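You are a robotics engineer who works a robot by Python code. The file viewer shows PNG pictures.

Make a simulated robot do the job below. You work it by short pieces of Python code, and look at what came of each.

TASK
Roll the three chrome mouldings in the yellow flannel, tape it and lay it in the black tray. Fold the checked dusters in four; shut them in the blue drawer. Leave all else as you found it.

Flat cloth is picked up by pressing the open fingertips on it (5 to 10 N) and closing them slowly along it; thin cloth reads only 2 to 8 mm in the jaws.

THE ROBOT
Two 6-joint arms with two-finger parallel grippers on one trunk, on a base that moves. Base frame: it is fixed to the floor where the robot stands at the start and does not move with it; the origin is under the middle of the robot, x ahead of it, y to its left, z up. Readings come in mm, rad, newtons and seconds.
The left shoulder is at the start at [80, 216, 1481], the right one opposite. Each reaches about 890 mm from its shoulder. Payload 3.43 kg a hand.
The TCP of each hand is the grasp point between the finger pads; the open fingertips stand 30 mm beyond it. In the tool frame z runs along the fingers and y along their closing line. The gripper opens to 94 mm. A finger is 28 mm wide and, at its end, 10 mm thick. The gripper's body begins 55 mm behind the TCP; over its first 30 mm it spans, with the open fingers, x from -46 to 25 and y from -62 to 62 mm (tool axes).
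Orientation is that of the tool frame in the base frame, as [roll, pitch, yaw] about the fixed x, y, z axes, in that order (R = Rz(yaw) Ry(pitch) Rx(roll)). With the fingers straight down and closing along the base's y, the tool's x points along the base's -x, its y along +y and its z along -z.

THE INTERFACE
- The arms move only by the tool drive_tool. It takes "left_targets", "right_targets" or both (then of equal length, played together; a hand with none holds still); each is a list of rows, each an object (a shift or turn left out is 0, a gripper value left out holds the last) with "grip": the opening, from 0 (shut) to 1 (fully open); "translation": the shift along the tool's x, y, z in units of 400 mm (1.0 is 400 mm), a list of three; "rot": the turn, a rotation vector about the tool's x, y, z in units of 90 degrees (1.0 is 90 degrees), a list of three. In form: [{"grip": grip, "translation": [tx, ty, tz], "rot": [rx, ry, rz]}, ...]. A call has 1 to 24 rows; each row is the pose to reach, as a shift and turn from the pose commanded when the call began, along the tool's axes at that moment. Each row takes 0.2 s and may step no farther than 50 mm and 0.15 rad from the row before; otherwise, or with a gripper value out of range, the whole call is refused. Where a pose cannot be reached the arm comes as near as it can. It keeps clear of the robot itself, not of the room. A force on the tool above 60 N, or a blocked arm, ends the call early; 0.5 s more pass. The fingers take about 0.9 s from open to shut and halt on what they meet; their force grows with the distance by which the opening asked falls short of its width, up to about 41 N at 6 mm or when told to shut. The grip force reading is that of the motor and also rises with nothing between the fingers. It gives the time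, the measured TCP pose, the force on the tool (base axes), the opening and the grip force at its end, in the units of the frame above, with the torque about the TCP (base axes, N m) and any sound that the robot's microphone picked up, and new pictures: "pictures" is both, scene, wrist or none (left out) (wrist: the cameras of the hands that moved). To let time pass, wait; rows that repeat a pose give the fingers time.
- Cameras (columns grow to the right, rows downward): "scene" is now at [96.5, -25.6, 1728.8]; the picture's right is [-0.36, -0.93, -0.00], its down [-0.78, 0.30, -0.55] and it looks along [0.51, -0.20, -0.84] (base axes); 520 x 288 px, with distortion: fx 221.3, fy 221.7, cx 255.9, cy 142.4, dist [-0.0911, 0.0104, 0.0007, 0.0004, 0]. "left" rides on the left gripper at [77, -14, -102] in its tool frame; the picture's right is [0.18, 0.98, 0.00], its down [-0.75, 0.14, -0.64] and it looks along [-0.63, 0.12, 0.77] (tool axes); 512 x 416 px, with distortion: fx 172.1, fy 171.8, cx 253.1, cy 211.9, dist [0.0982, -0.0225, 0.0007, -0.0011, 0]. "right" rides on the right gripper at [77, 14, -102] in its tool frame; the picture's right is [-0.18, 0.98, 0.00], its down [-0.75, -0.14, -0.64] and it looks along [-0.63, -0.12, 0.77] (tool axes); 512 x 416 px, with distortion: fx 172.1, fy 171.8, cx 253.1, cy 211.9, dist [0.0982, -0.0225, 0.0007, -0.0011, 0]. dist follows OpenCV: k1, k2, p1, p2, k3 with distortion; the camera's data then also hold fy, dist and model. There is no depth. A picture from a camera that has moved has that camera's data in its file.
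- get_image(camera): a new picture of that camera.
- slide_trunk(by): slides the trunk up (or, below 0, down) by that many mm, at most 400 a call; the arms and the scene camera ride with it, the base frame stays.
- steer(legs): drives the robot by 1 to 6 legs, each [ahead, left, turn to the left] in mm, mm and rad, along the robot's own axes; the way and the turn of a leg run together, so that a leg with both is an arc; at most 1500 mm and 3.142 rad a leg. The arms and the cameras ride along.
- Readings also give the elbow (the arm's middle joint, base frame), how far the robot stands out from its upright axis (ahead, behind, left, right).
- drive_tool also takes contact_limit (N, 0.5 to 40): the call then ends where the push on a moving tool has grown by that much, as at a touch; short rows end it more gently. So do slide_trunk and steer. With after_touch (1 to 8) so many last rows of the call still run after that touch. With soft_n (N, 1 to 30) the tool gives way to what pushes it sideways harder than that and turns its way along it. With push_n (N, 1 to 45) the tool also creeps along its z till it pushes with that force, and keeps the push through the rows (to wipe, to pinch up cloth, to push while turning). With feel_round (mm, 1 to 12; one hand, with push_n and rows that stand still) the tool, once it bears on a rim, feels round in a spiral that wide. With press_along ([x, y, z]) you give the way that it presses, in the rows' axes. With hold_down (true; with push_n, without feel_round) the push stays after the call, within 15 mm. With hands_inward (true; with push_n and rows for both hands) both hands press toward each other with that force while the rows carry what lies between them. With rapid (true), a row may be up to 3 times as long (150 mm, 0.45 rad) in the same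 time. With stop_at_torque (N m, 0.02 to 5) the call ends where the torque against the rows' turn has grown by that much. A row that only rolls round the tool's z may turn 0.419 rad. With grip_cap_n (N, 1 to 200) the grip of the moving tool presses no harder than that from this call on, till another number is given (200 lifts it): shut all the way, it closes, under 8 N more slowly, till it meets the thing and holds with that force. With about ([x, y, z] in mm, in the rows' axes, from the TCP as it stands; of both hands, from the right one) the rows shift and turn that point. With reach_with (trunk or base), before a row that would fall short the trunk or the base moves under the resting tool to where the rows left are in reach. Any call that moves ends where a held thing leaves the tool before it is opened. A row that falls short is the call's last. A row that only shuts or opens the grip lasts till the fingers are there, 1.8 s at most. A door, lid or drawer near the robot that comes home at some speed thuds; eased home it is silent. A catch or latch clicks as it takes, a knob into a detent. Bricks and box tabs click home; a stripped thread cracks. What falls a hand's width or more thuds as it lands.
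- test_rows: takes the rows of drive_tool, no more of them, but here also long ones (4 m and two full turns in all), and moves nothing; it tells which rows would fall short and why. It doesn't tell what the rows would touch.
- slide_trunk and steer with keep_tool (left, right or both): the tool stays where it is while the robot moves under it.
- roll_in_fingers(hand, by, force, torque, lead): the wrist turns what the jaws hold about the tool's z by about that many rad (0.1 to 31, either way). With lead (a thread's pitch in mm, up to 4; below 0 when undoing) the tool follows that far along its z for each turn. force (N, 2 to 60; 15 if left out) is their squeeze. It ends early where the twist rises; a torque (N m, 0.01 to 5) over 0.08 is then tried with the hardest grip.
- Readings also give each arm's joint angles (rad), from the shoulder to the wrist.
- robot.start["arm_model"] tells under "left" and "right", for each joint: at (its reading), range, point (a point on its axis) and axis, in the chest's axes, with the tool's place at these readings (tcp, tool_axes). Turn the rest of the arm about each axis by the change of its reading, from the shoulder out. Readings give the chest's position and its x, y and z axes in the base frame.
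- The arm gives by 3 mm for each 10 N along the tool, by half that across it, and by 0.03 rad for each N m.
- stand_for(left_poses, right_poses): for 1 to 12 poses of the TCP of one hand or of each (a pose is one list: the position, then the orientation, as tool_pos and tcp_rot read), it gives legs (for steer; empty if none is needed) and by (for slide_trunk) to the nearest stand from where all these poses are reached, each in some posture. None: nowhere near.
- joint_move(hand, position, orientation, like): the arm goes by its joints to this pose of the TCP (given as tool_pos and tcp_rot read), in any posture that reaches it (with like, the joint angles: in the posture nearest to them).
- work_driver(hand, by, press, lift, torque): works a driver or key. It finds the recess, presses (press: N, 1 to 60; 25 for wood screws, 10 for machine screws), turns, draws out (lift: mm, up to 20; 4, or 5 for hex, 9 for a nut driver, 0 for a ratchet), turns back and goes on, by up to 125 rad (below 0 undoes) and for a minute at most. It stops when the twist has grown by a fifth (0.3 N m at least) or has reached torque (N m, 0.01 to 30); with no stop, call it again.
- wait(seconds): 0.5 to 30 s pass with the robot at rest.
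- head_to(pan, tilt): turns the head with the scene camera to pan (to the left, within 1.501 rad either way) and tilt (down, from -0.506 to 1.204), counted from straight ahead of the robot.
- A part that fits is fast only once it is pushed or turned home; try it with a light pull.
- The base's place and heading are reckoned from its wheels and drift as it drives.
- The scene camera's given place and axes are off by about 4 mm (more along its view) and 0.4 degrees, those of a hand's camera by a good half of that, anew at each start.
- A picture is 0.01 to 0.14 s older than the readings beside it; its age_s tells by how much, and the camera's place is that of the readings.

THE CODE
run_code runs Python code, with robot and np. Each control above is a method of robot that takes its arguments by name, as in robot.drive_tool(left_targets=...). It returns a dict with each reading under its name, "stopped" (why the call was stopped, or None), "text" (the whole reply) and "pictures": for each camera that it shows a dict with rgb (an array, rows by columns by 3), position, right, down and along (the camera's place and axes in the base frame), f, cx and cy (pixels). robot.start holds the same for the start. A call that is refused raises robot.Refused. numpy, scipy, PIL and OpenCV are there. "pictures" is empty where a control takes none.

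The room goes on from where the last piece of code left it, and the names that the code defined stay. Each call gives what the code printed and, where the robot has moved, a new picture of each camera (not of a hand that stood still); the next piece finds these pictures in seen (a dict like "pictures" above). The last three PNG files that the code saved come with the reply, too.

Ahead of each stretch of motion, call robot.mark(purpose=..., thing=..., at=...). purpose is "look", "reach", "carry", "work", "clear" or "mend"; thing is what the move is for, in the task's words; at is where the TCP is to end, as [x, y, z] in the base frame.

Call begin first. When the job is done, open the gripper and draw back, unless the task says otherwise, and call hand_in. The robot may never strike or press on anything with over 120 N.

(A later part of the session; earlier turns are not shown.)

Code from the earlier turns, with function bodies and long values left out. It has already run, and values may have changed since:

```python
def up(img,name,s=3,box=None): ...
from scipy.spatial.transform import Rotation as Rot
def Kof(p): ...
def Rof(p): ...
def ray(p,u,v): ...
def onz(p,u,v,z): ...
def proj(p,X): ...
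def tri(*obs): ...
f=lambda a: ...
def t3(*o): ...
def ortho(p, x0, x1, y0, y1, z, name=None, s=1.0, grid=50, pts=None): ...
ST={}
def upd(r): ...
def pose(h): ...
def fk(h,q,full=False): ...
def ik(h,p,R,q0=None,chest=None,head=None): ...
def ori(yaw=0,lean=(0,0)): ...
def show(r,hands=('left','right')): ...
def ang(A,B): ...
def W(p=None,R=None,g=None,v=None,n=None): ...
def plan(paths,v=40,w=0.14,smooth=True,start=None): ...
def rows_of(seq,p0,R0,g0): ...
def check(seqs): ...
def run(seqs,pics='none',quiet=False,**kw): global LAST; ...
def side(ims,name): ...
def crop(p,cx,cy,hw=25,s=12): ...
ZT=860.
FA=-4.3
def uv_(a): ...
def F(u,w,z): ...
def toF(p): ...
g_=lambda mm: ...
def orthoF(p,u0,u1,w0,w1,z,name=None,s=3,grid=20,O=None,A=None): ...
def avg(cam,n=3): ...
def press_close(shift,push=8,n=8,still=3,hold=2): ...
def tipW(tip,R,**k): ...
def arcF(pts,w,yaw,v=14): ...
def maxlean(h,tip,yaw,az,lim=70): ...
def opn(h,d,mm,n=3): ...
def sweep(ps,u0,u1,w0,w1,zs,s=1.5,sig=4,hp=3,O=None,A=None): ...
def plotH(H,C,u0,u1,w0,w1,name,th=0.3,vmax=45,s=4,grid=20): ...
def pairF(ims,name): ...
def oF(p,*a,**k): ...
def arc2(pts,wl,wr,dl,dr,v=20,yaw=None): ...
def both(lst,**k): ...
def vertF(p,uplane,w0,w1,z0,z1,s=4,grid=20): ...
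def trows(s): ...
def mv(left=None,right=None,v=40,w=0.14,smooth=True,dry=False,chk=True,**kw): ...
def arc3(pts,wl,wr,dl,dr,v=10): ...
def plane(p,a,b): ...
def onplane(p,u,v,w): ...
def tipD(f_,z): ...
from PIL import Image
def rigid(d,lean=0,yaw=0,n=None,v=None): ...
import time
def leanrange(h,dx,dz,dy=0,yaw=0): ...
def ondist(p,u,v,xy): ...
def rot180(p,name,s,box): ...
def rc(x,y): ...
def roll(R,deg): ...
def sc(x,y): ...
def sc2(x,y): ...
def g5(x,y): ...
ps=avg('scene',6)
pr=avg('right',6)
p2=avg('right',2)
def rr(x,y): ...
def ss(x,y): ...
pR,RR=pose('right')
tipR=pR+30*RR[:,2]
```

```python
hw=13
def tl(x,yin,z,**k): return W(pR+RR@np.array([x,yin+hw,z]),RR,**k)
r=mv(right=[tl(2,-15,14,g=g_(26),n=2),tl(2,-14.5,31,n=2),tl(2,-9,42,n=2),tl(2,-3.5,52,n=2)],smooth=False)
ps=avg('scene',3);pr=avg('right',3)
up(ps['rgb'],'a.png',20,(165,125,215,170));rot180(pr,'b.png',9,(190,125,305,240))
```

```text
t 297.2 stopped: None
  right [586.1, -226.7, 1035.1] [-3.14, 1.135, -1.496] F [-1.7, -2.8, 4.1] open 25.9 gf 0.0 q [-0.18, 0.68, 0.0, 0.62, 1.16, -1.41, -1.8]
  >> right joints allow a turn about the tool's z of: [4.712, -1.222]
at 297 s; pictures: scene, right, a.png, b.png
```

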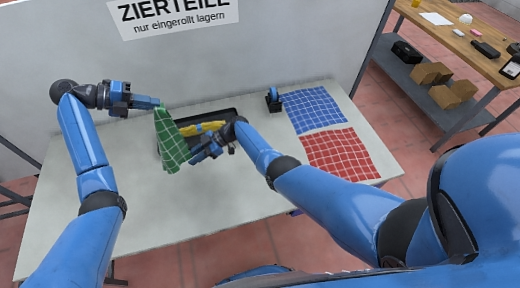

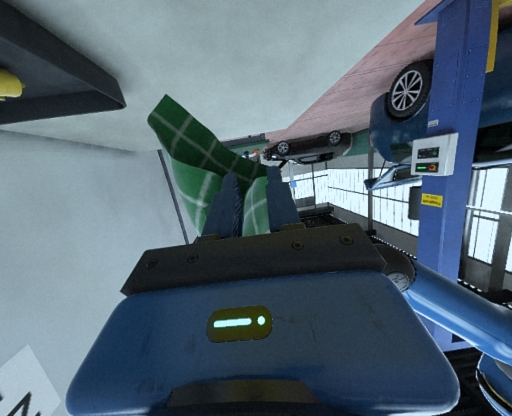

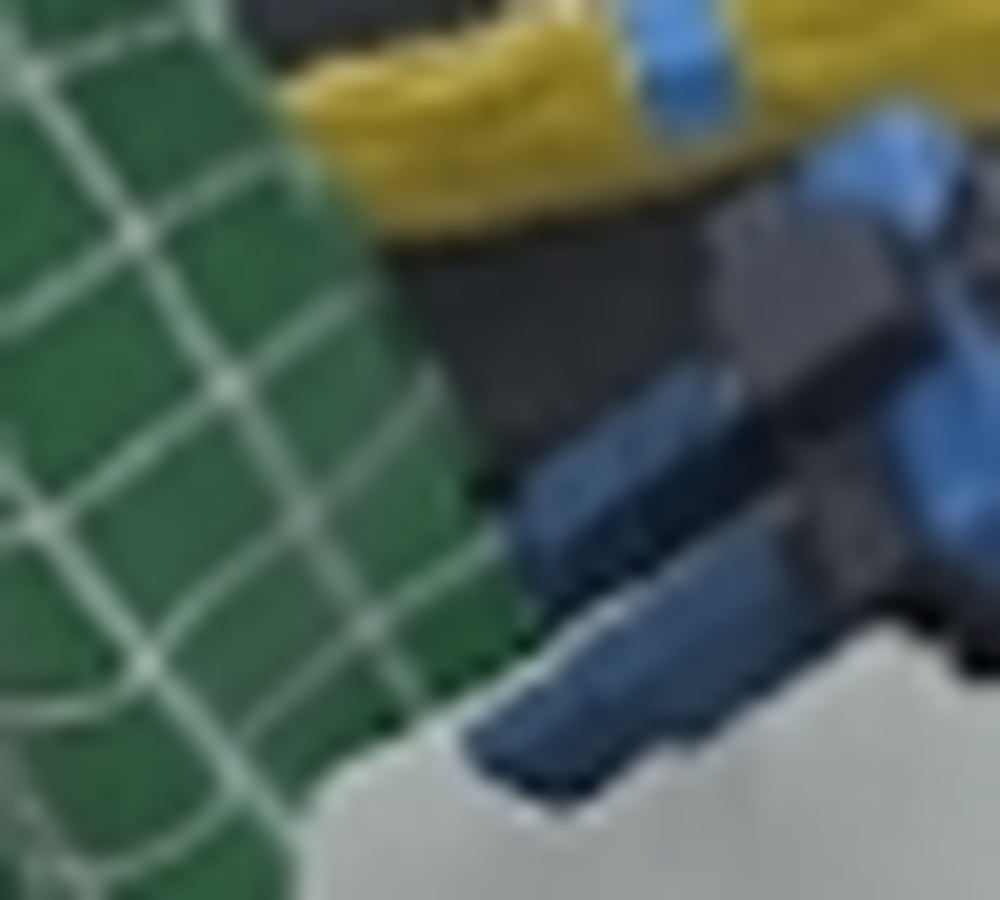

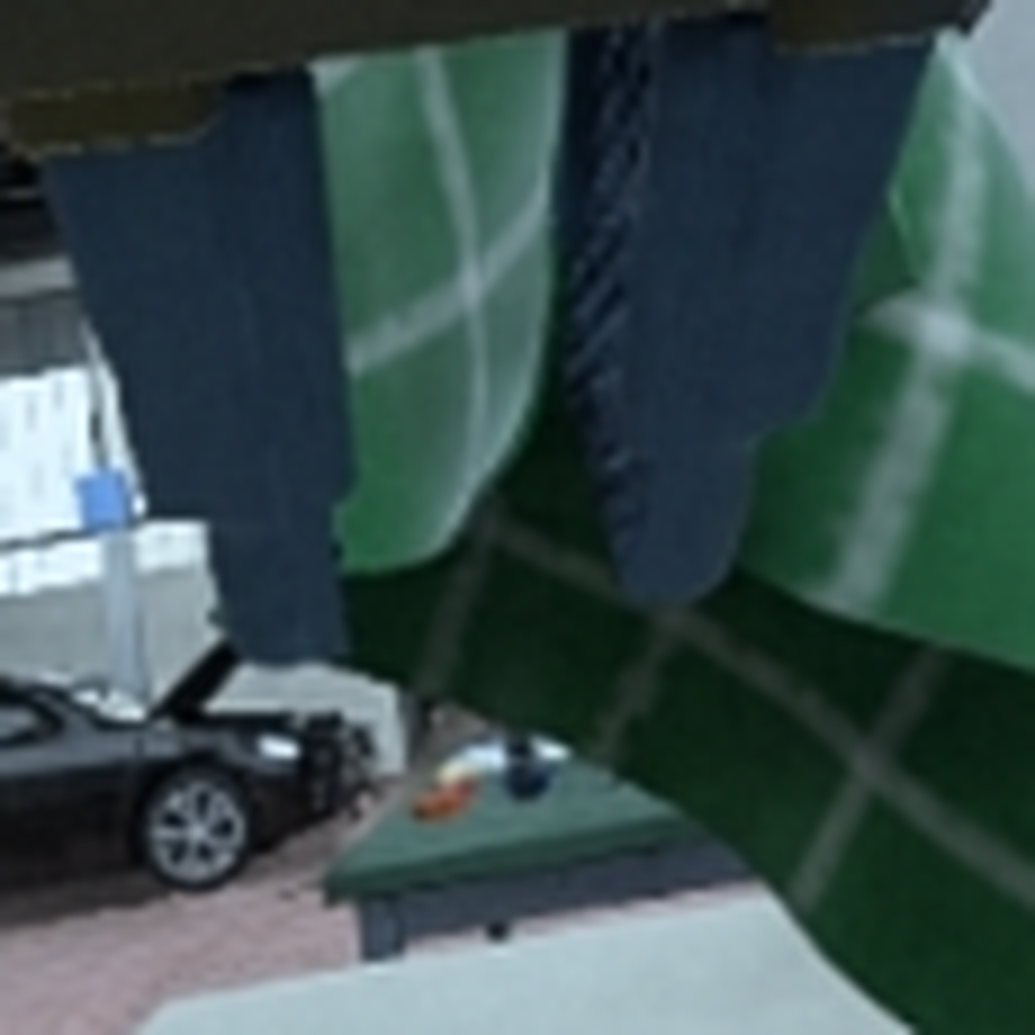

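```python
ps=avg('scene',5);pr=avg('right',5)
up(ps['rgb'],'a.png',20,(165,125,215,170));rot180(pr,'b.png',9,(190,125,305,240))
pR2,RR2=pose('right');tipR=pR2+30*RR2[:,2]
for k,a,b in (('corner',(530,415),(548,628)),('edge r1',(550,195),(505,535)),('c1r1',(472,290),(372,628)),('c1b',(475,500),(425,705))):
    X,e=tri((pr,*rr(*a)),(ps,*ss(*b)));print(k,X,e,(RR2.T@(X-tipR)).round(1))
```

```text
corner [ 591.6 -210.7 1028.7] [0.7, 0.7] [ -0.8  -6.7 -13.2]
edge r1 [ 598.4 -208.7 1050.4] [2.0, 2.0] [-21.1 -13.6 -21. ]
c1r1 [ 589.7 -180.8 1047.8] [0.6, 0.6] [-30.7  -7.    5.9]
c1b [ 585.9 -184.2 1024.2] [0.4, 0.4] [-8.  -2.9 13. ]
at 297 s; pictures: a.png, b.png
```

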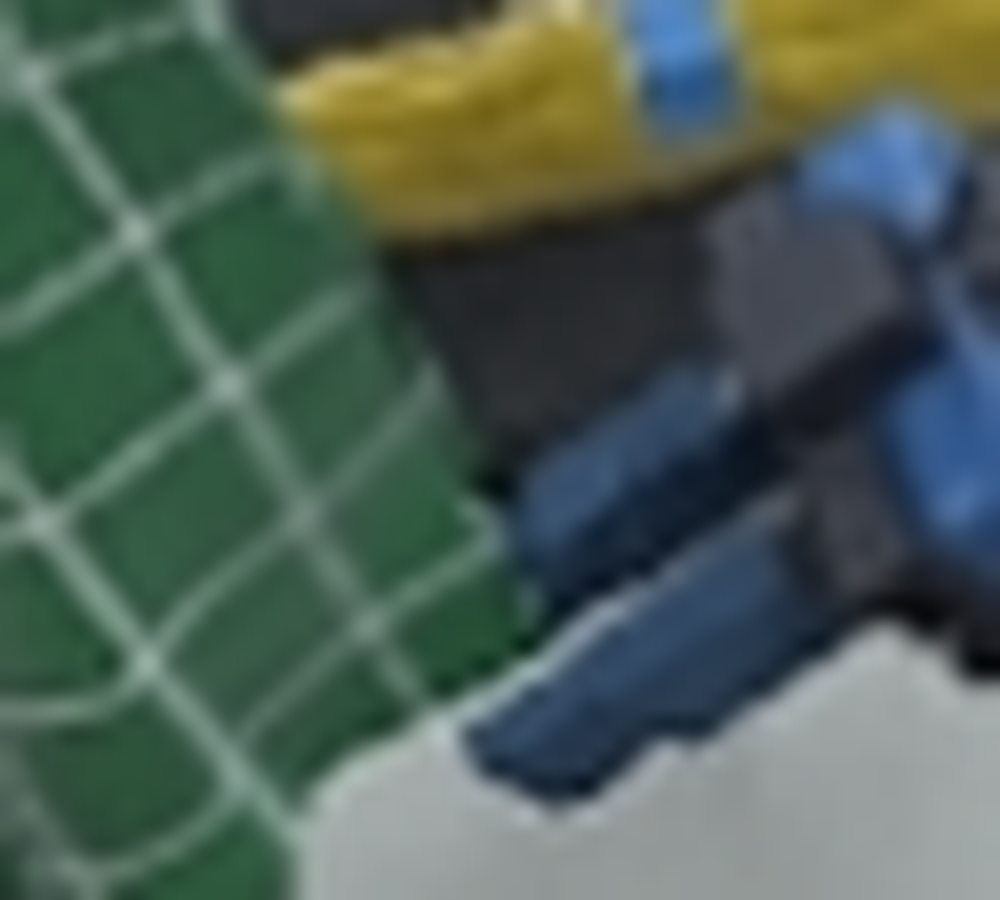

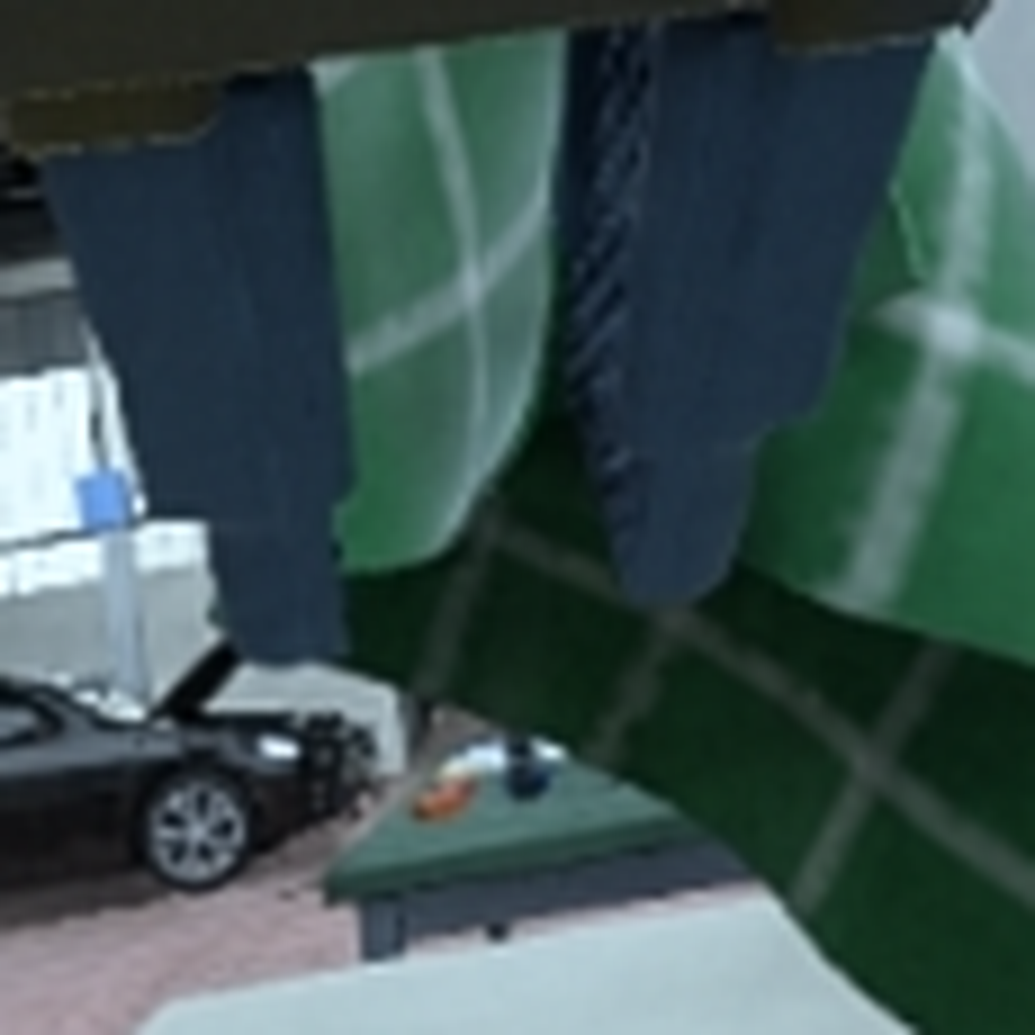

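```python
r=mv(right=[W(pR2+RR2@np.array([-4,-11.5,1.]),RR2,g=0,n=5),W(n=2)],smooth=False)
ps=avg('scene',3);pr=avg('right',3)
up(ps['rgb'],'a.png',20,(165,125,215,170));rot180(pr,'b.png',9,(190,125,305,240))
```

```text
t 298.9 stopped: None
  right [597.8, -223.2, 1038.8] [-3.131, 1.133, -1.487] F [-1.1, -2.1, 4.6] open 1.9 gf 40.7 q [-0.18, 0.75, 0.0, 0.49, 1.17, -1.38, -1.85]
  >> right joints allow a turn about the tool's z of: [4.712, -1.047]
at 299 s; pictures: scene, right, a.png, b.png
```

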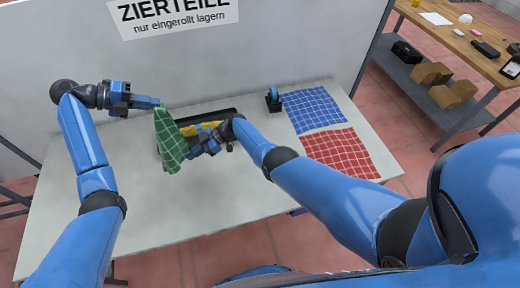

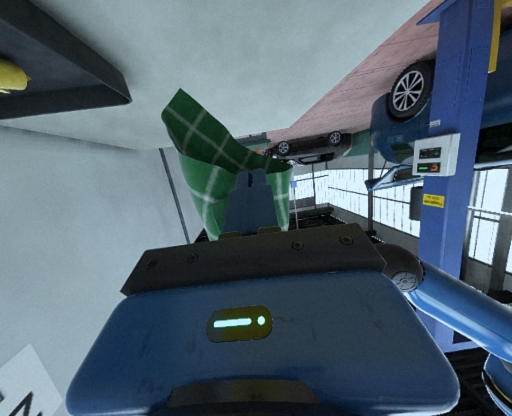

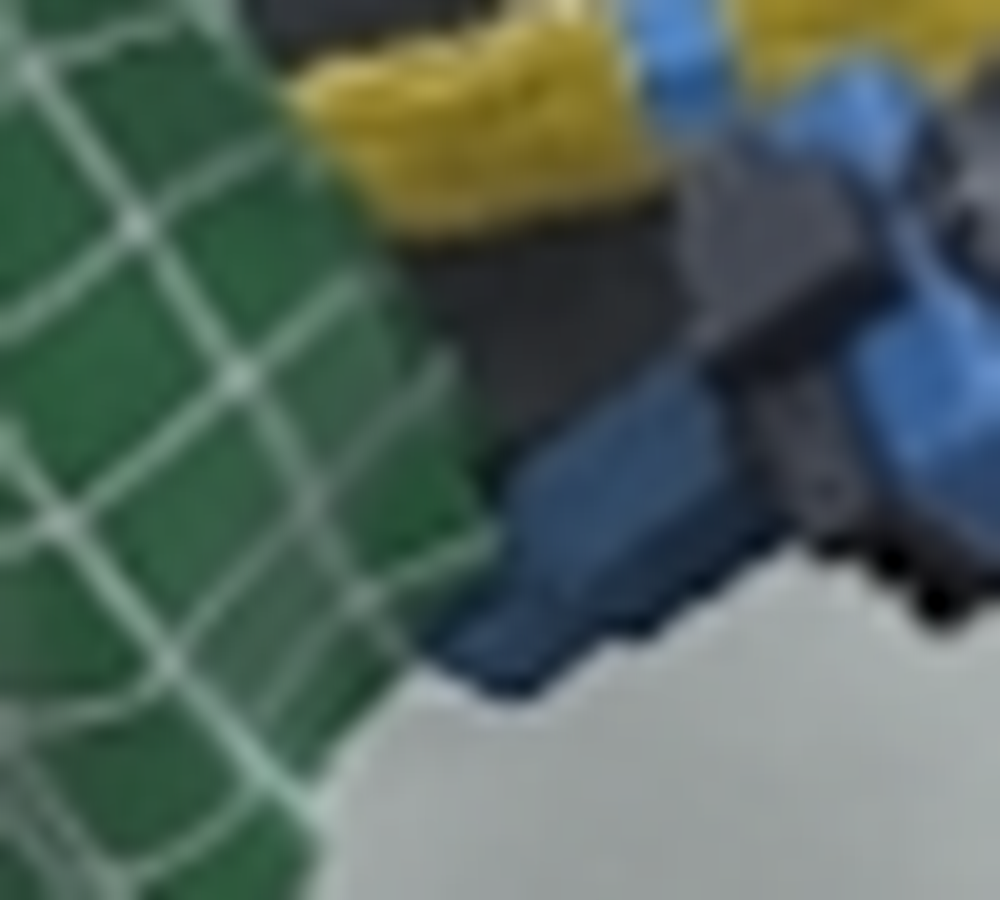

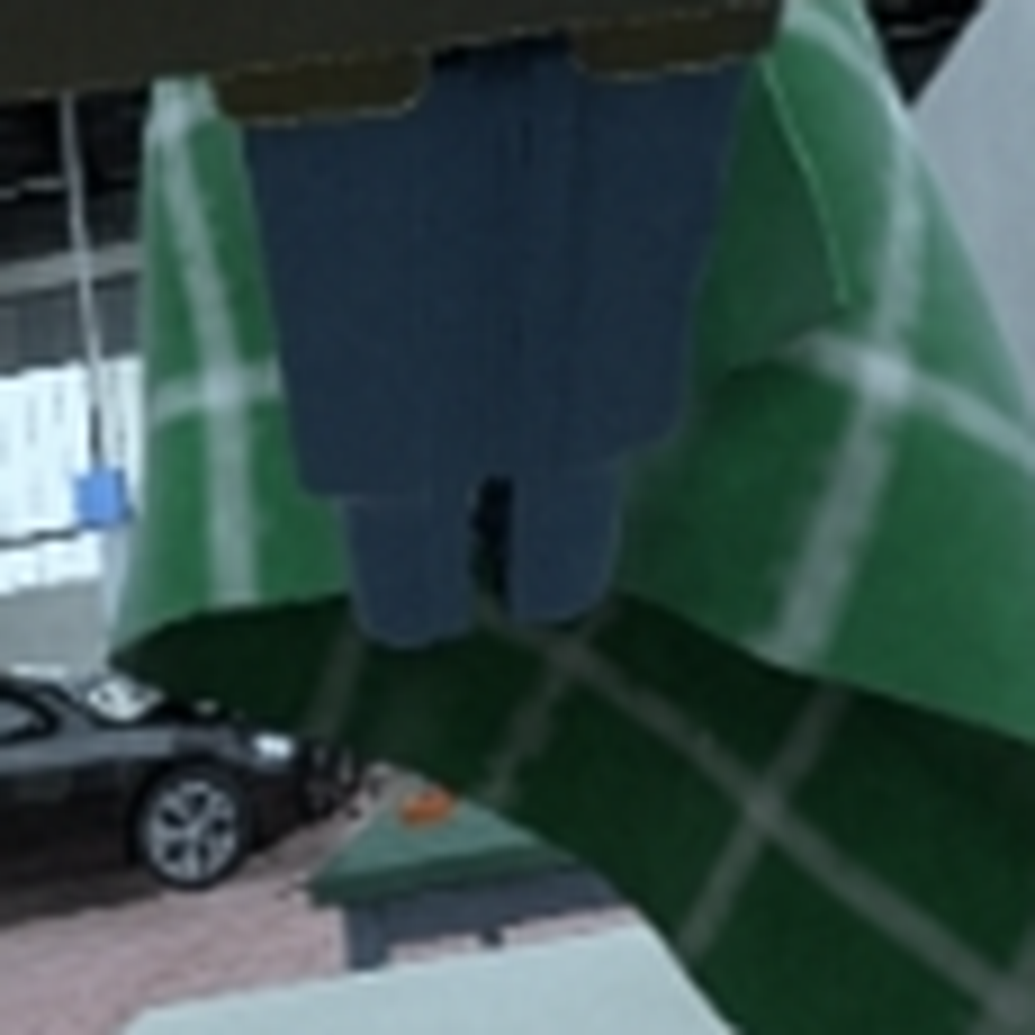

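```python
L=[tipW([645,-172,1262],roll(ori(-90,(52,-85)),55)),tipW([660,-168,1228],roll(ori(-92,(38,-80)),20)),tipW([672,-165,1192],ori(-94,(22,-65)))]
Rr=[tipW([608,-290,1065],ori(90,(52,88))),tipW([635,-372,1125],ori(88,(32,78))),tipW([655,-403,1192],ori(86,(16,50)))]
s=plan({'left':L,'right':Rr},v=25,w=.12)
print([round(np.linalg.norm((a[0]+30*a[1][:,2])-(b[0]+30*b[1][:,2]))) for a,b in zip(s['left'],s['right'])])
robot.mark(purpose='work',thing='green checked duster: spread',at=[650,-409,1221])
if mv(left=L,right=Rr,dry=True,v=25,w=.12):
    r=mv(left=L,right=Rr,v=25,w=.12)
    time.sleep(1)
    ps=avg('scene',3);pr=avg('right',3);pl=avg('left',3)
    up(ps['rgb'],'a.png',7,(130,60,290,220))
```

```text
[247, 240, 236, 233, 232, 227, 224, 222, 223, 225, 228, 227, 228, 232, 239]
every row is in reach
check left 15 rows; bad [] max joint step 0.12 end q [-0.01, 0.76, 0.0, 1.39, 0.36, -1.94, -1.41]
check right 15 rows; bad [] max joint step 0.19 end q [-0.1, 0.77, 0.0, 1.4, 0.22, -1.97, -1.34]
t 302.6 stopped: None
  left [667.0, -154.7, 1219.6] [2.941, 0.328, 1.47] F [-0.2, 0.6, 2.2] open 2.9 gf 9.1 q [-0.01, 0.76, 0.0, 1.4, 0.35, -1.94, -1.41]
  right [649.2, -409.8, 1221.2] [-2.978, 0.229, -1.623] F [-1.2, -0.8, 2.1] open 1.9 gf 41.4 q [-0.1, 0.77, 0.0, 1.4, 0.22, -1.97, -1.34]
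  >> left joints allow a turn about the tool's z of: [1.571, -4.363] | right joints allow a turn about the tool's z of: [4.189, -1.571]
at 304 s; pictures: scene, right, left, a.png
```

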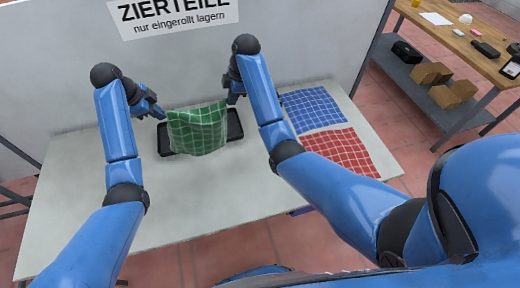

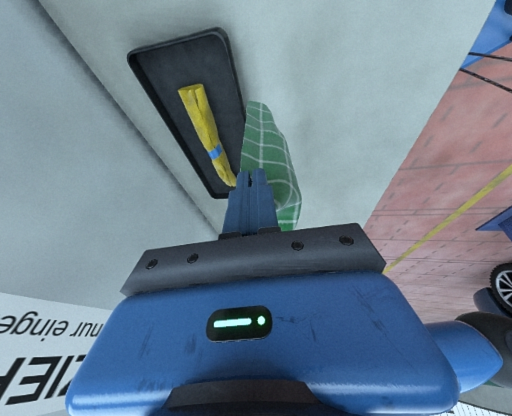

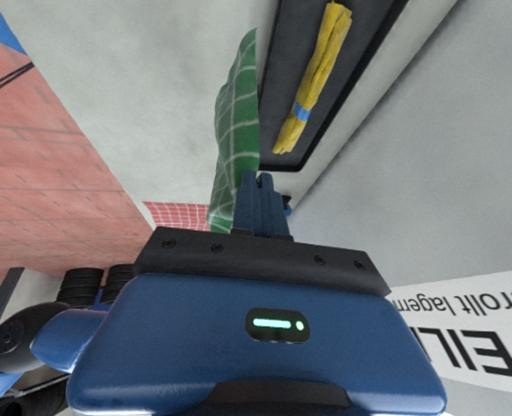

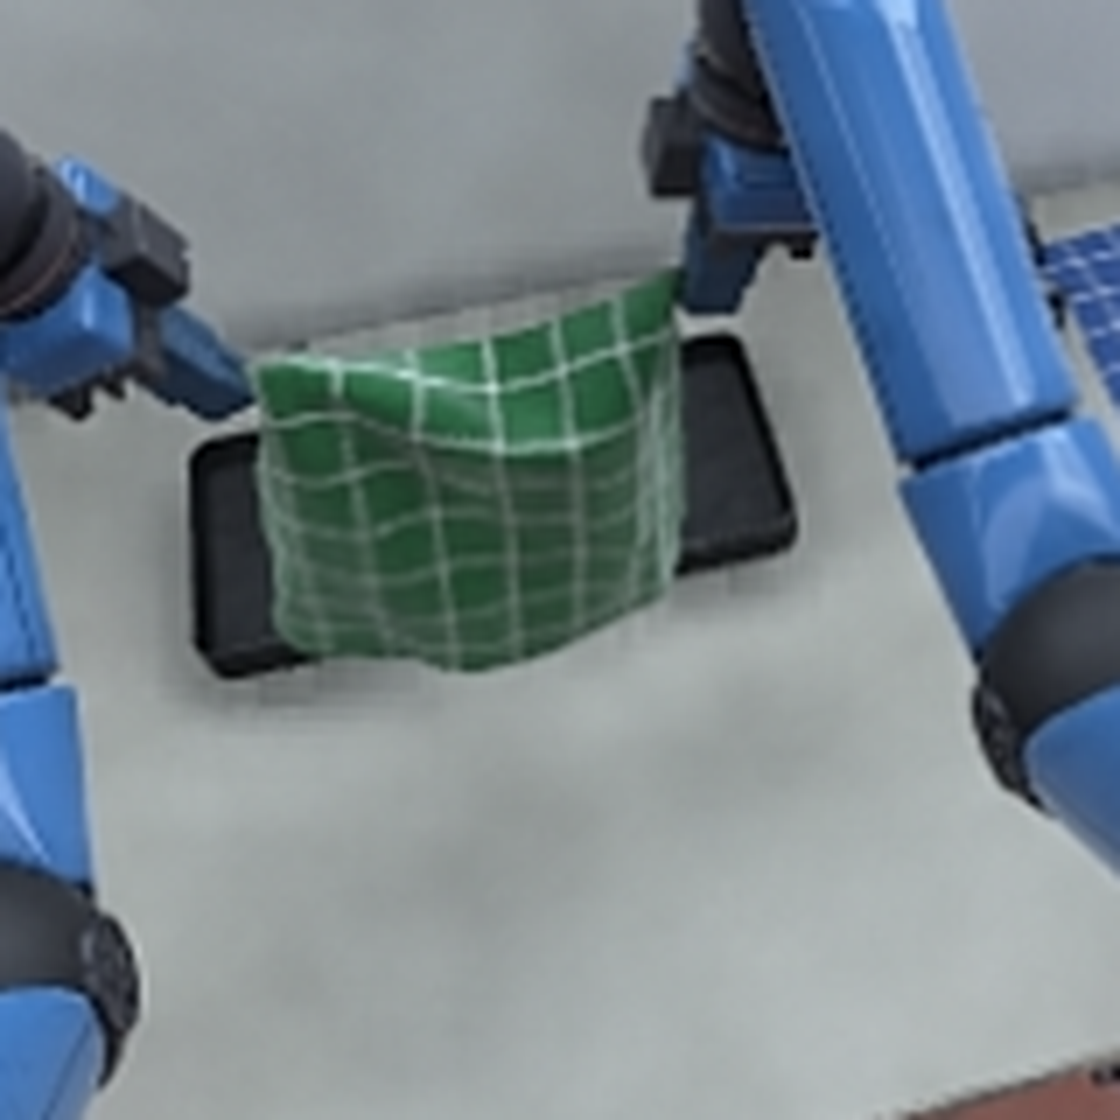

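```python
def oriS(h,fwd,inw,A=FA):
    """closing along the frame's u, camera outside; fingers lean fwd (deg) along +u and inw (deg) toward the other hand"""
    s=-1 if h=='left' else 1
    R=ori(s*90,(inw,s*90)); R=Rot.from_euler('y',-fwd,degrees=True).as_matrix()@R
    return Rot.from_euler('z',A,degrees=True).as_matrix()@R
print(toF(pose('left')[0]+30*pose('left')[1][:,2]),toF(pose('right')[0]+30*pose('right')[1][:,2]))
prof=[(312,1172,125,12),(280,1132,128,14),(215,1076,129,18),(125,1006,129,22),(45,946,129,26),(-8,908,129,30)]
wc=-4
L=[tipW(F(u,wc+hw_,z),oriS('left',f,16)) for u,z,hw_,f in prof]
Rr=[tipW(F(u,wc-hw_,z),oriS('right',f,8)) for u,z,hw_,f in prof]
robot.mark(purpose='work',thing='green checked duster: lay it flat',at=[363,-133,934])
if mv(left=L,right=Rr,dry=True,v=28,w=.12):
    r=mv(left=L,right=Rr,v=28,w=.12)
    ps=avg('scene',5);pr=avg('right',3);pl=avg('left',3)
    up(ps['rgb'],'a.png',7,(130,110,290,250))
    side([oF(ps,-60,380,-220,220,ZT+2,s=2,grid=50)],'b.png')
```

```text
[ 288.1  116.2 1191.8] [ 288.5 -123.1 1192.4]
every row is in reach
check left 20 rows; bad [] max joint step 0.09 end q [0.01, -0.43, 0.0, 1.95, 0.35, -1.03, -1.78]
check right 20 rows; bad [] max joint step 0.09 end q [-0.4, -0.43, 0.0, 1.96, -0.09, -1.0, -1.16]
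t 309.3 stopped: None
  left [362.6, -123.8, 935.1] [2.606, 0.243, 1.347] F [0.2, -1.1, 0.9] open 2.9 gf 9.4 q [0.01, -0.43, 0.0, 1.96, 0.35, -1.05, -1.8]
  right [342.4, -394.6, 932.8] [-2.611, 0.121, -1.578] F [-1.8, -0.5, 3.3] open 1.9 gf 41.0 q [-0.4, -0.43, 0.0, 1.96, -0.09, -1.0, -1.15]
  >> left joints allow a turn about the tool's z of: [1.222, -4.712] | right joints allow a turn about the tool's z of: [4.014, -1.745]
at 309 s; pictures: scene, right, left, a.png, b.png
```

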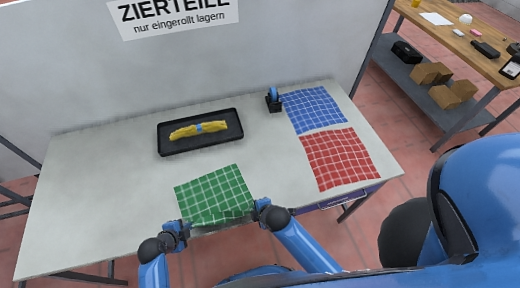

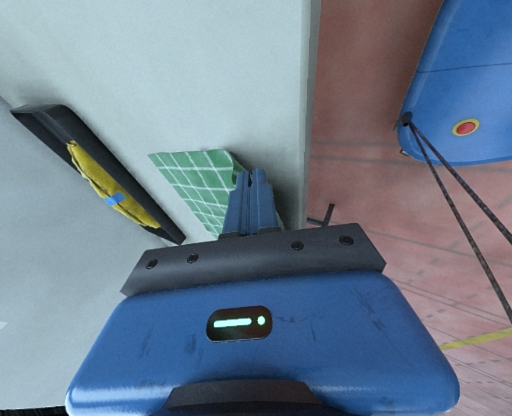

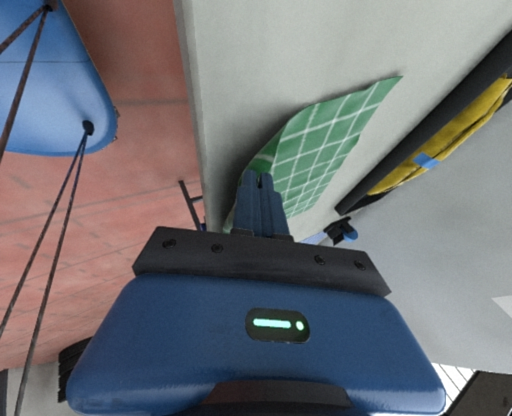

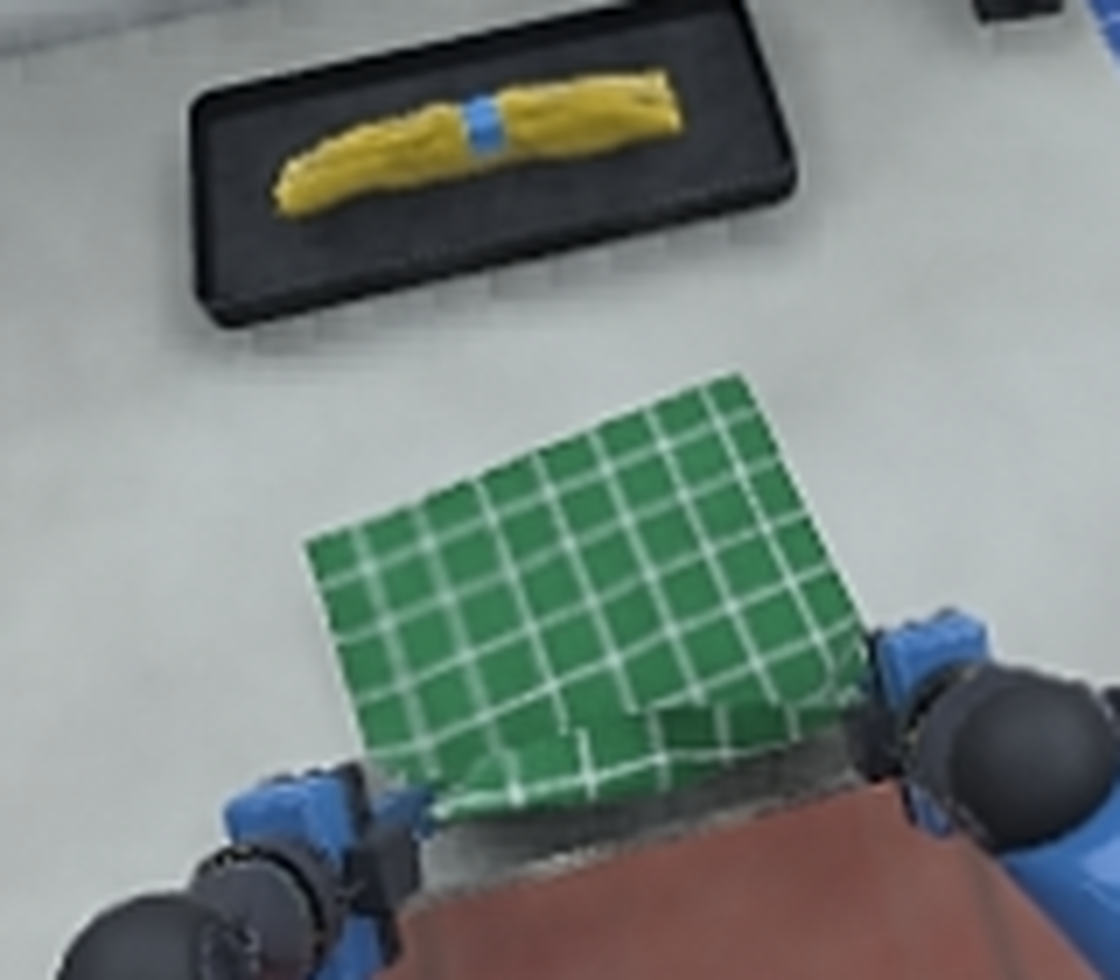

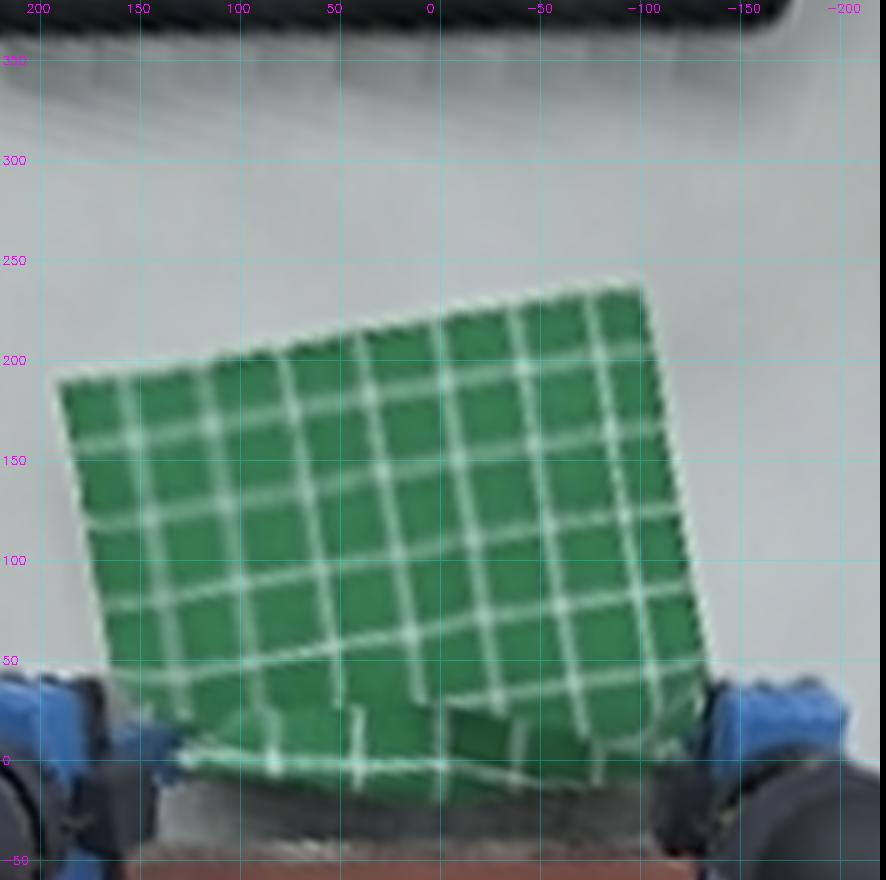

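```python
ps=avg('scene',10);pr=avg('right',5);pl=avg('left',5);PS_G8=ps;PL_G8=pl;PR_G8=pr
up(ps['rgb'],'a.png',14,(170,190,270,245))
side([np.array(Image.fromarray(pl['rgb'][90:245,205:335]).resize((780,930),Image.LANCZOS)),np.array(Image.fromarray(pr['rgb'][130:245,180:300]).resize((720,690),Image.LANCZOS))],'b.png')
```

```text
at 309 s; pictures: a.png, b.png
```

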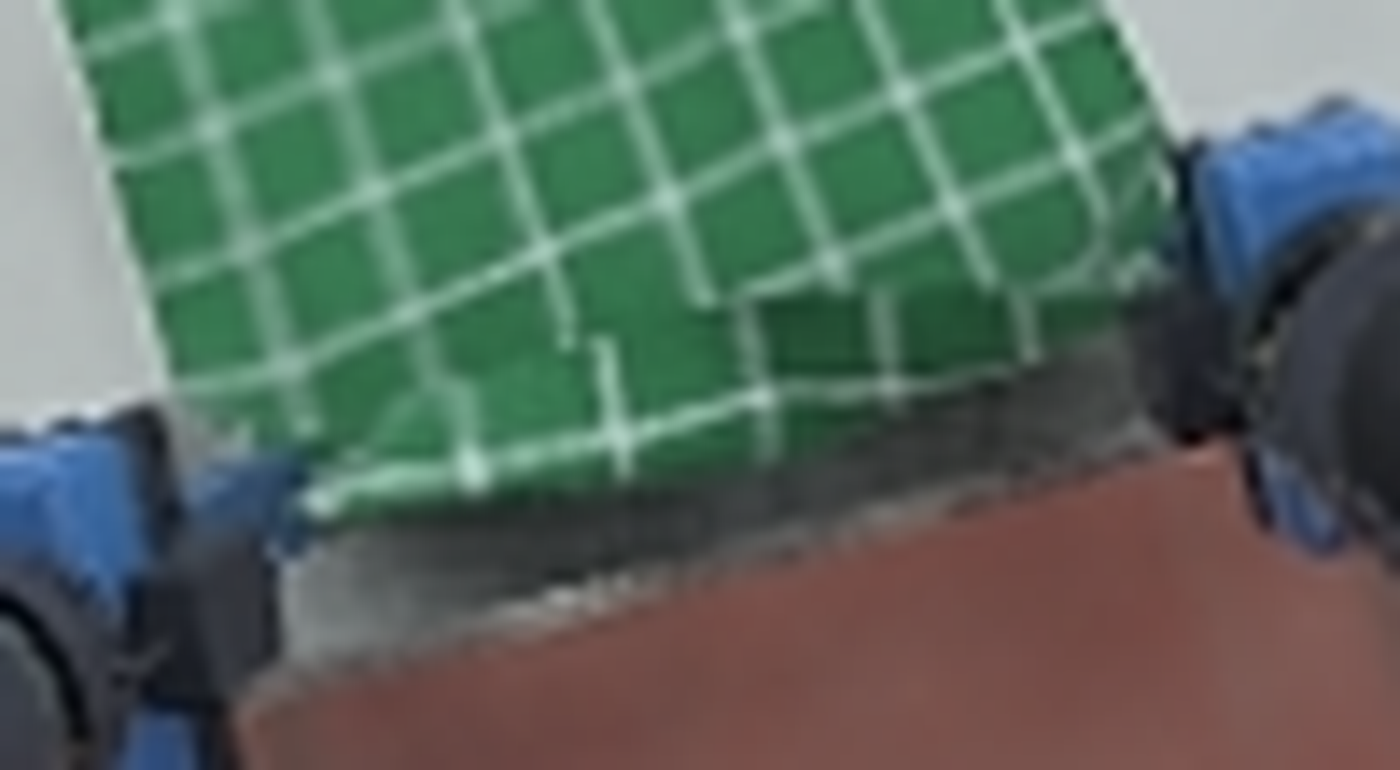

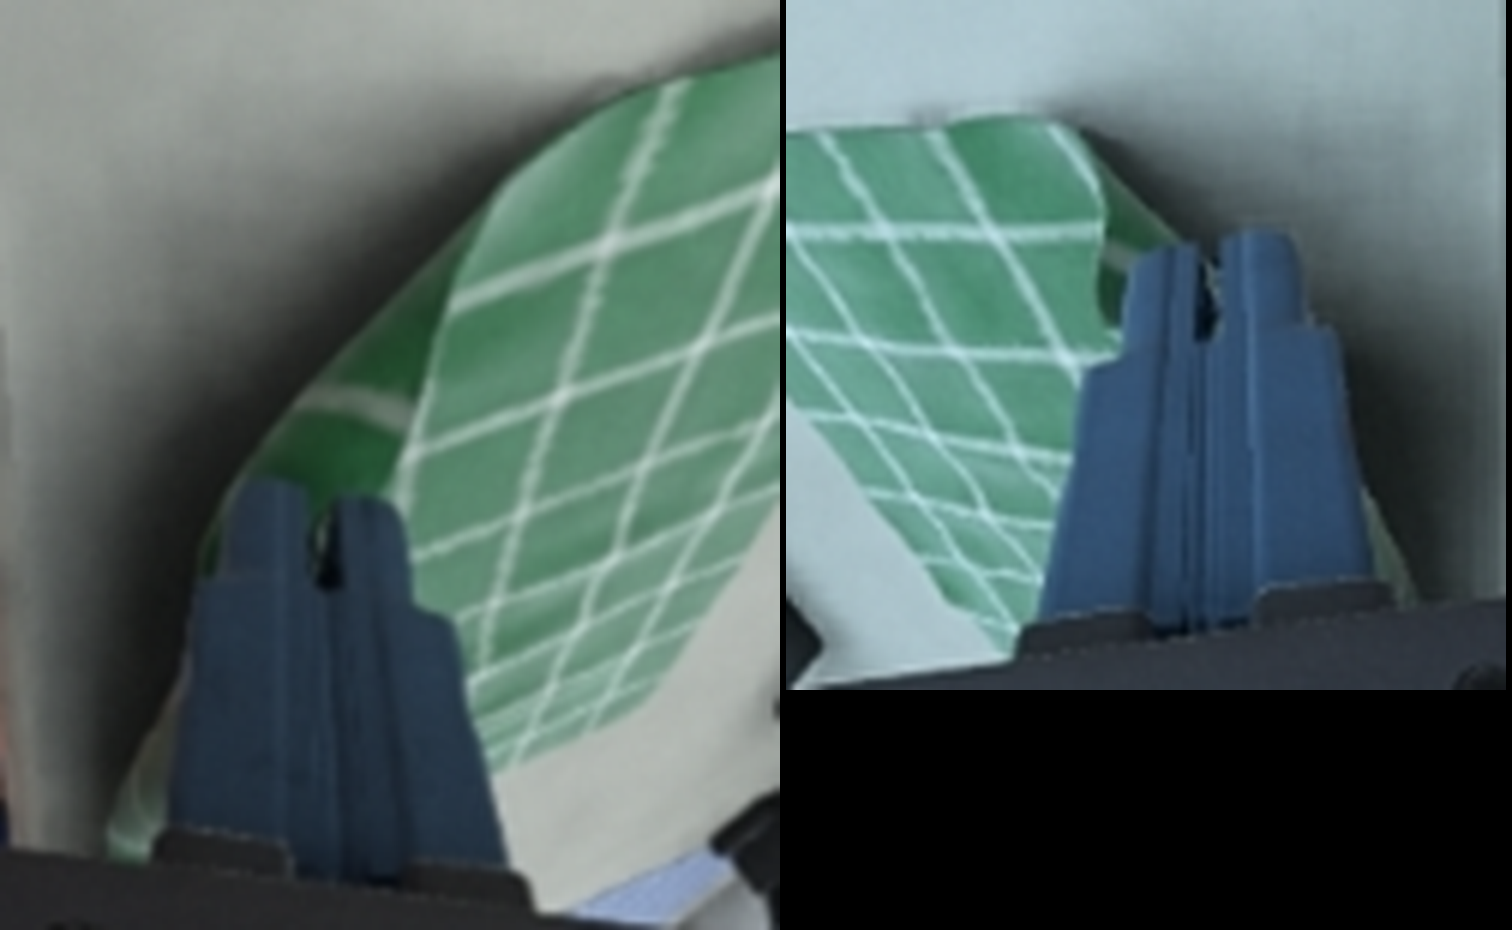

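```python
side([oF(pl,120,260,120,260,ZT+2,s=4,grid=20),oF(pr,170,310,-170,-30,ZT+2,s=4,grid=20)],'a.png')
print(toF(onz(pl,402.5,76,ZT+2)),toF(onz(pr,147.5,154,ZT+2)))
```

```text
[188.2 180.9 862. ] [ 226.3 -104.7  862. ]
at 309 s; pictures: a.png
```

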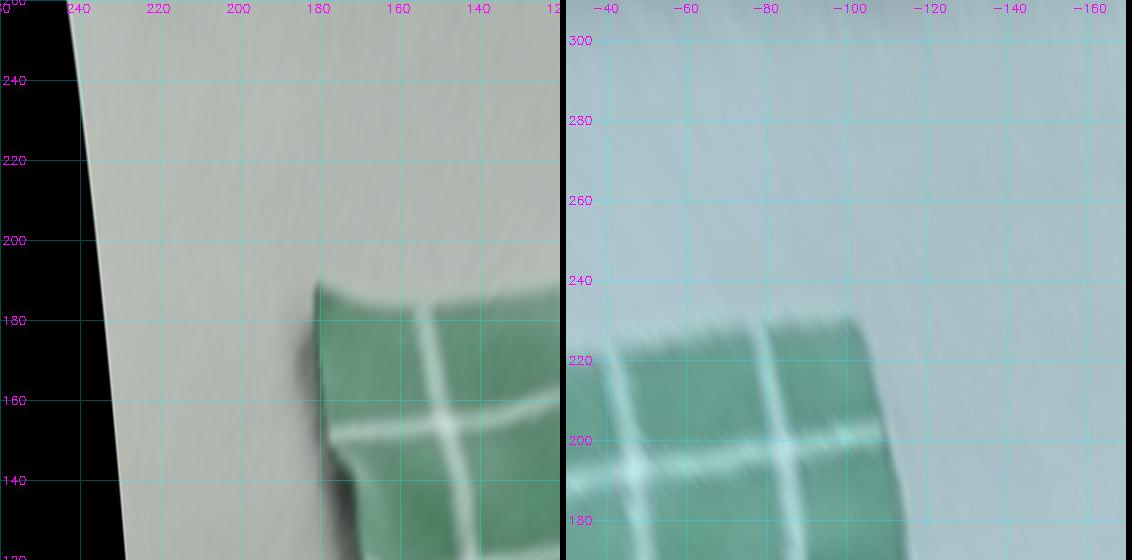

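```python
FLc=F(183,185,0)[:2];FRc=F(231,-104,0)[:2]
b_=(FLc-FRc)/np.linalg.norm(FLc-FRc);a_=np.array([b_[1],-b_[0]]);CA=np.degrees(np.arctan2(a_[1],a_[0]));CM=(FLc+FRc)/2
def G(a,b,h): return np.r_[CM+a*a_+b*b_,ZT+h]
def toG(p): return np.array([np.dot(p[:2]-CM,a_),np.dot(p[:2]-CM,b_),p[2]-ZT]).round(1)
def tip(h): p,R=pose(h);return p+30*R[:,2]
print(CA,toG(tip('left')),toG(tip('right')))
pl_=[(-180,112,70,26),(-135,125,80,22),(-85,132,62,18),(-48,134,28,15),(-38,134,14,15)]
pr_=[(-195,-141,88,24),(-140,-138,108,18),(-75,-137,85,10),(-28,-137,35,4),(-14,-137,14,3)]
L=[tipW(G(a,b,h),oriS('left',f,14,CA)) for a,b,h,f in pl_]
Rr=[tipW(G(a,b,h),oriS('right',f,6,CA)) for a,b,h,f in pr_]
s=plan({'left':L,'right':Rr},v=22,w=.12)
print([round(np.linalg.norm((a[0]+30*a[1][:,2])-(b[0]+30*b[1][:,2]))) for a,b in zip(s['left'],s['right'])])
robot.mark(purpose='work',thing='green checked duster: first fold',at=[float(x) for x in Rr[-1]['p']])
if mv(left=L,right=Rr,dry=True,v=22,w=.12):
    r=mv(left=L,right=Rr,v=22,w=.12)
    ps=avg('scene',5);pr=avg('right',3);pl=avg('left',3)
    up(ps['rgb'],'a.png',9,(150,130,280,240))
    side([np.array(Image.fromarray(pl['rgb'][70:245,150:350]).resize((800,700),Image.LANCZOS)),np.array(Image.fromarray(pr['rgb'][70:245,170:370]).resize((800,700),Image.LANCZOS))],'b.png')
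```

```text
5.130169697644705 [-199.4  119.2   50.1] [-241.  -136.4   47.1]
[257, 255, 255, 257, 261, 264, 266, 267, 269, 270, 270, 271, 271, 272, 272, 272]
every row is in reach
check left 16 rows; bad [] max joint step 0.15 end q [0.05, 0.13, 0.0, 1.38, 0.23, -1.24, -1.56]
check right 16 rows; bad [] max joint step 0.15 end q [-0.21, 0.58, 0.0, 0.74, 0.11, -1.27, -1.53]
t 313.1 stopped: None
  left [527.8, -97.7, 901.8] [2.873, 0.239, 1.597] F [-0.8, -0.5, 1.2] open 2.9 gf 9.6 q [0.05, 0.13, 0.0, 1.39, 0.24, -1.24, -1.56]
  right [582.8, -375.3, 903.1] [-3.089, 0.103, -1.473] F [-0.7, -1.5, 2.7] open 1.9 gf 41.4 q [-0.21, 0.58, 0.0, 0.74, 0.1, -1.27, -1.53]
  >> left joints allow a turn about the tool's z of: [1.396, -4.538] | right joints allow a turn about the tool's z of: [4.538, -1.396]
at 313 s; pictures: scene, right, left, a.png, b.png
```

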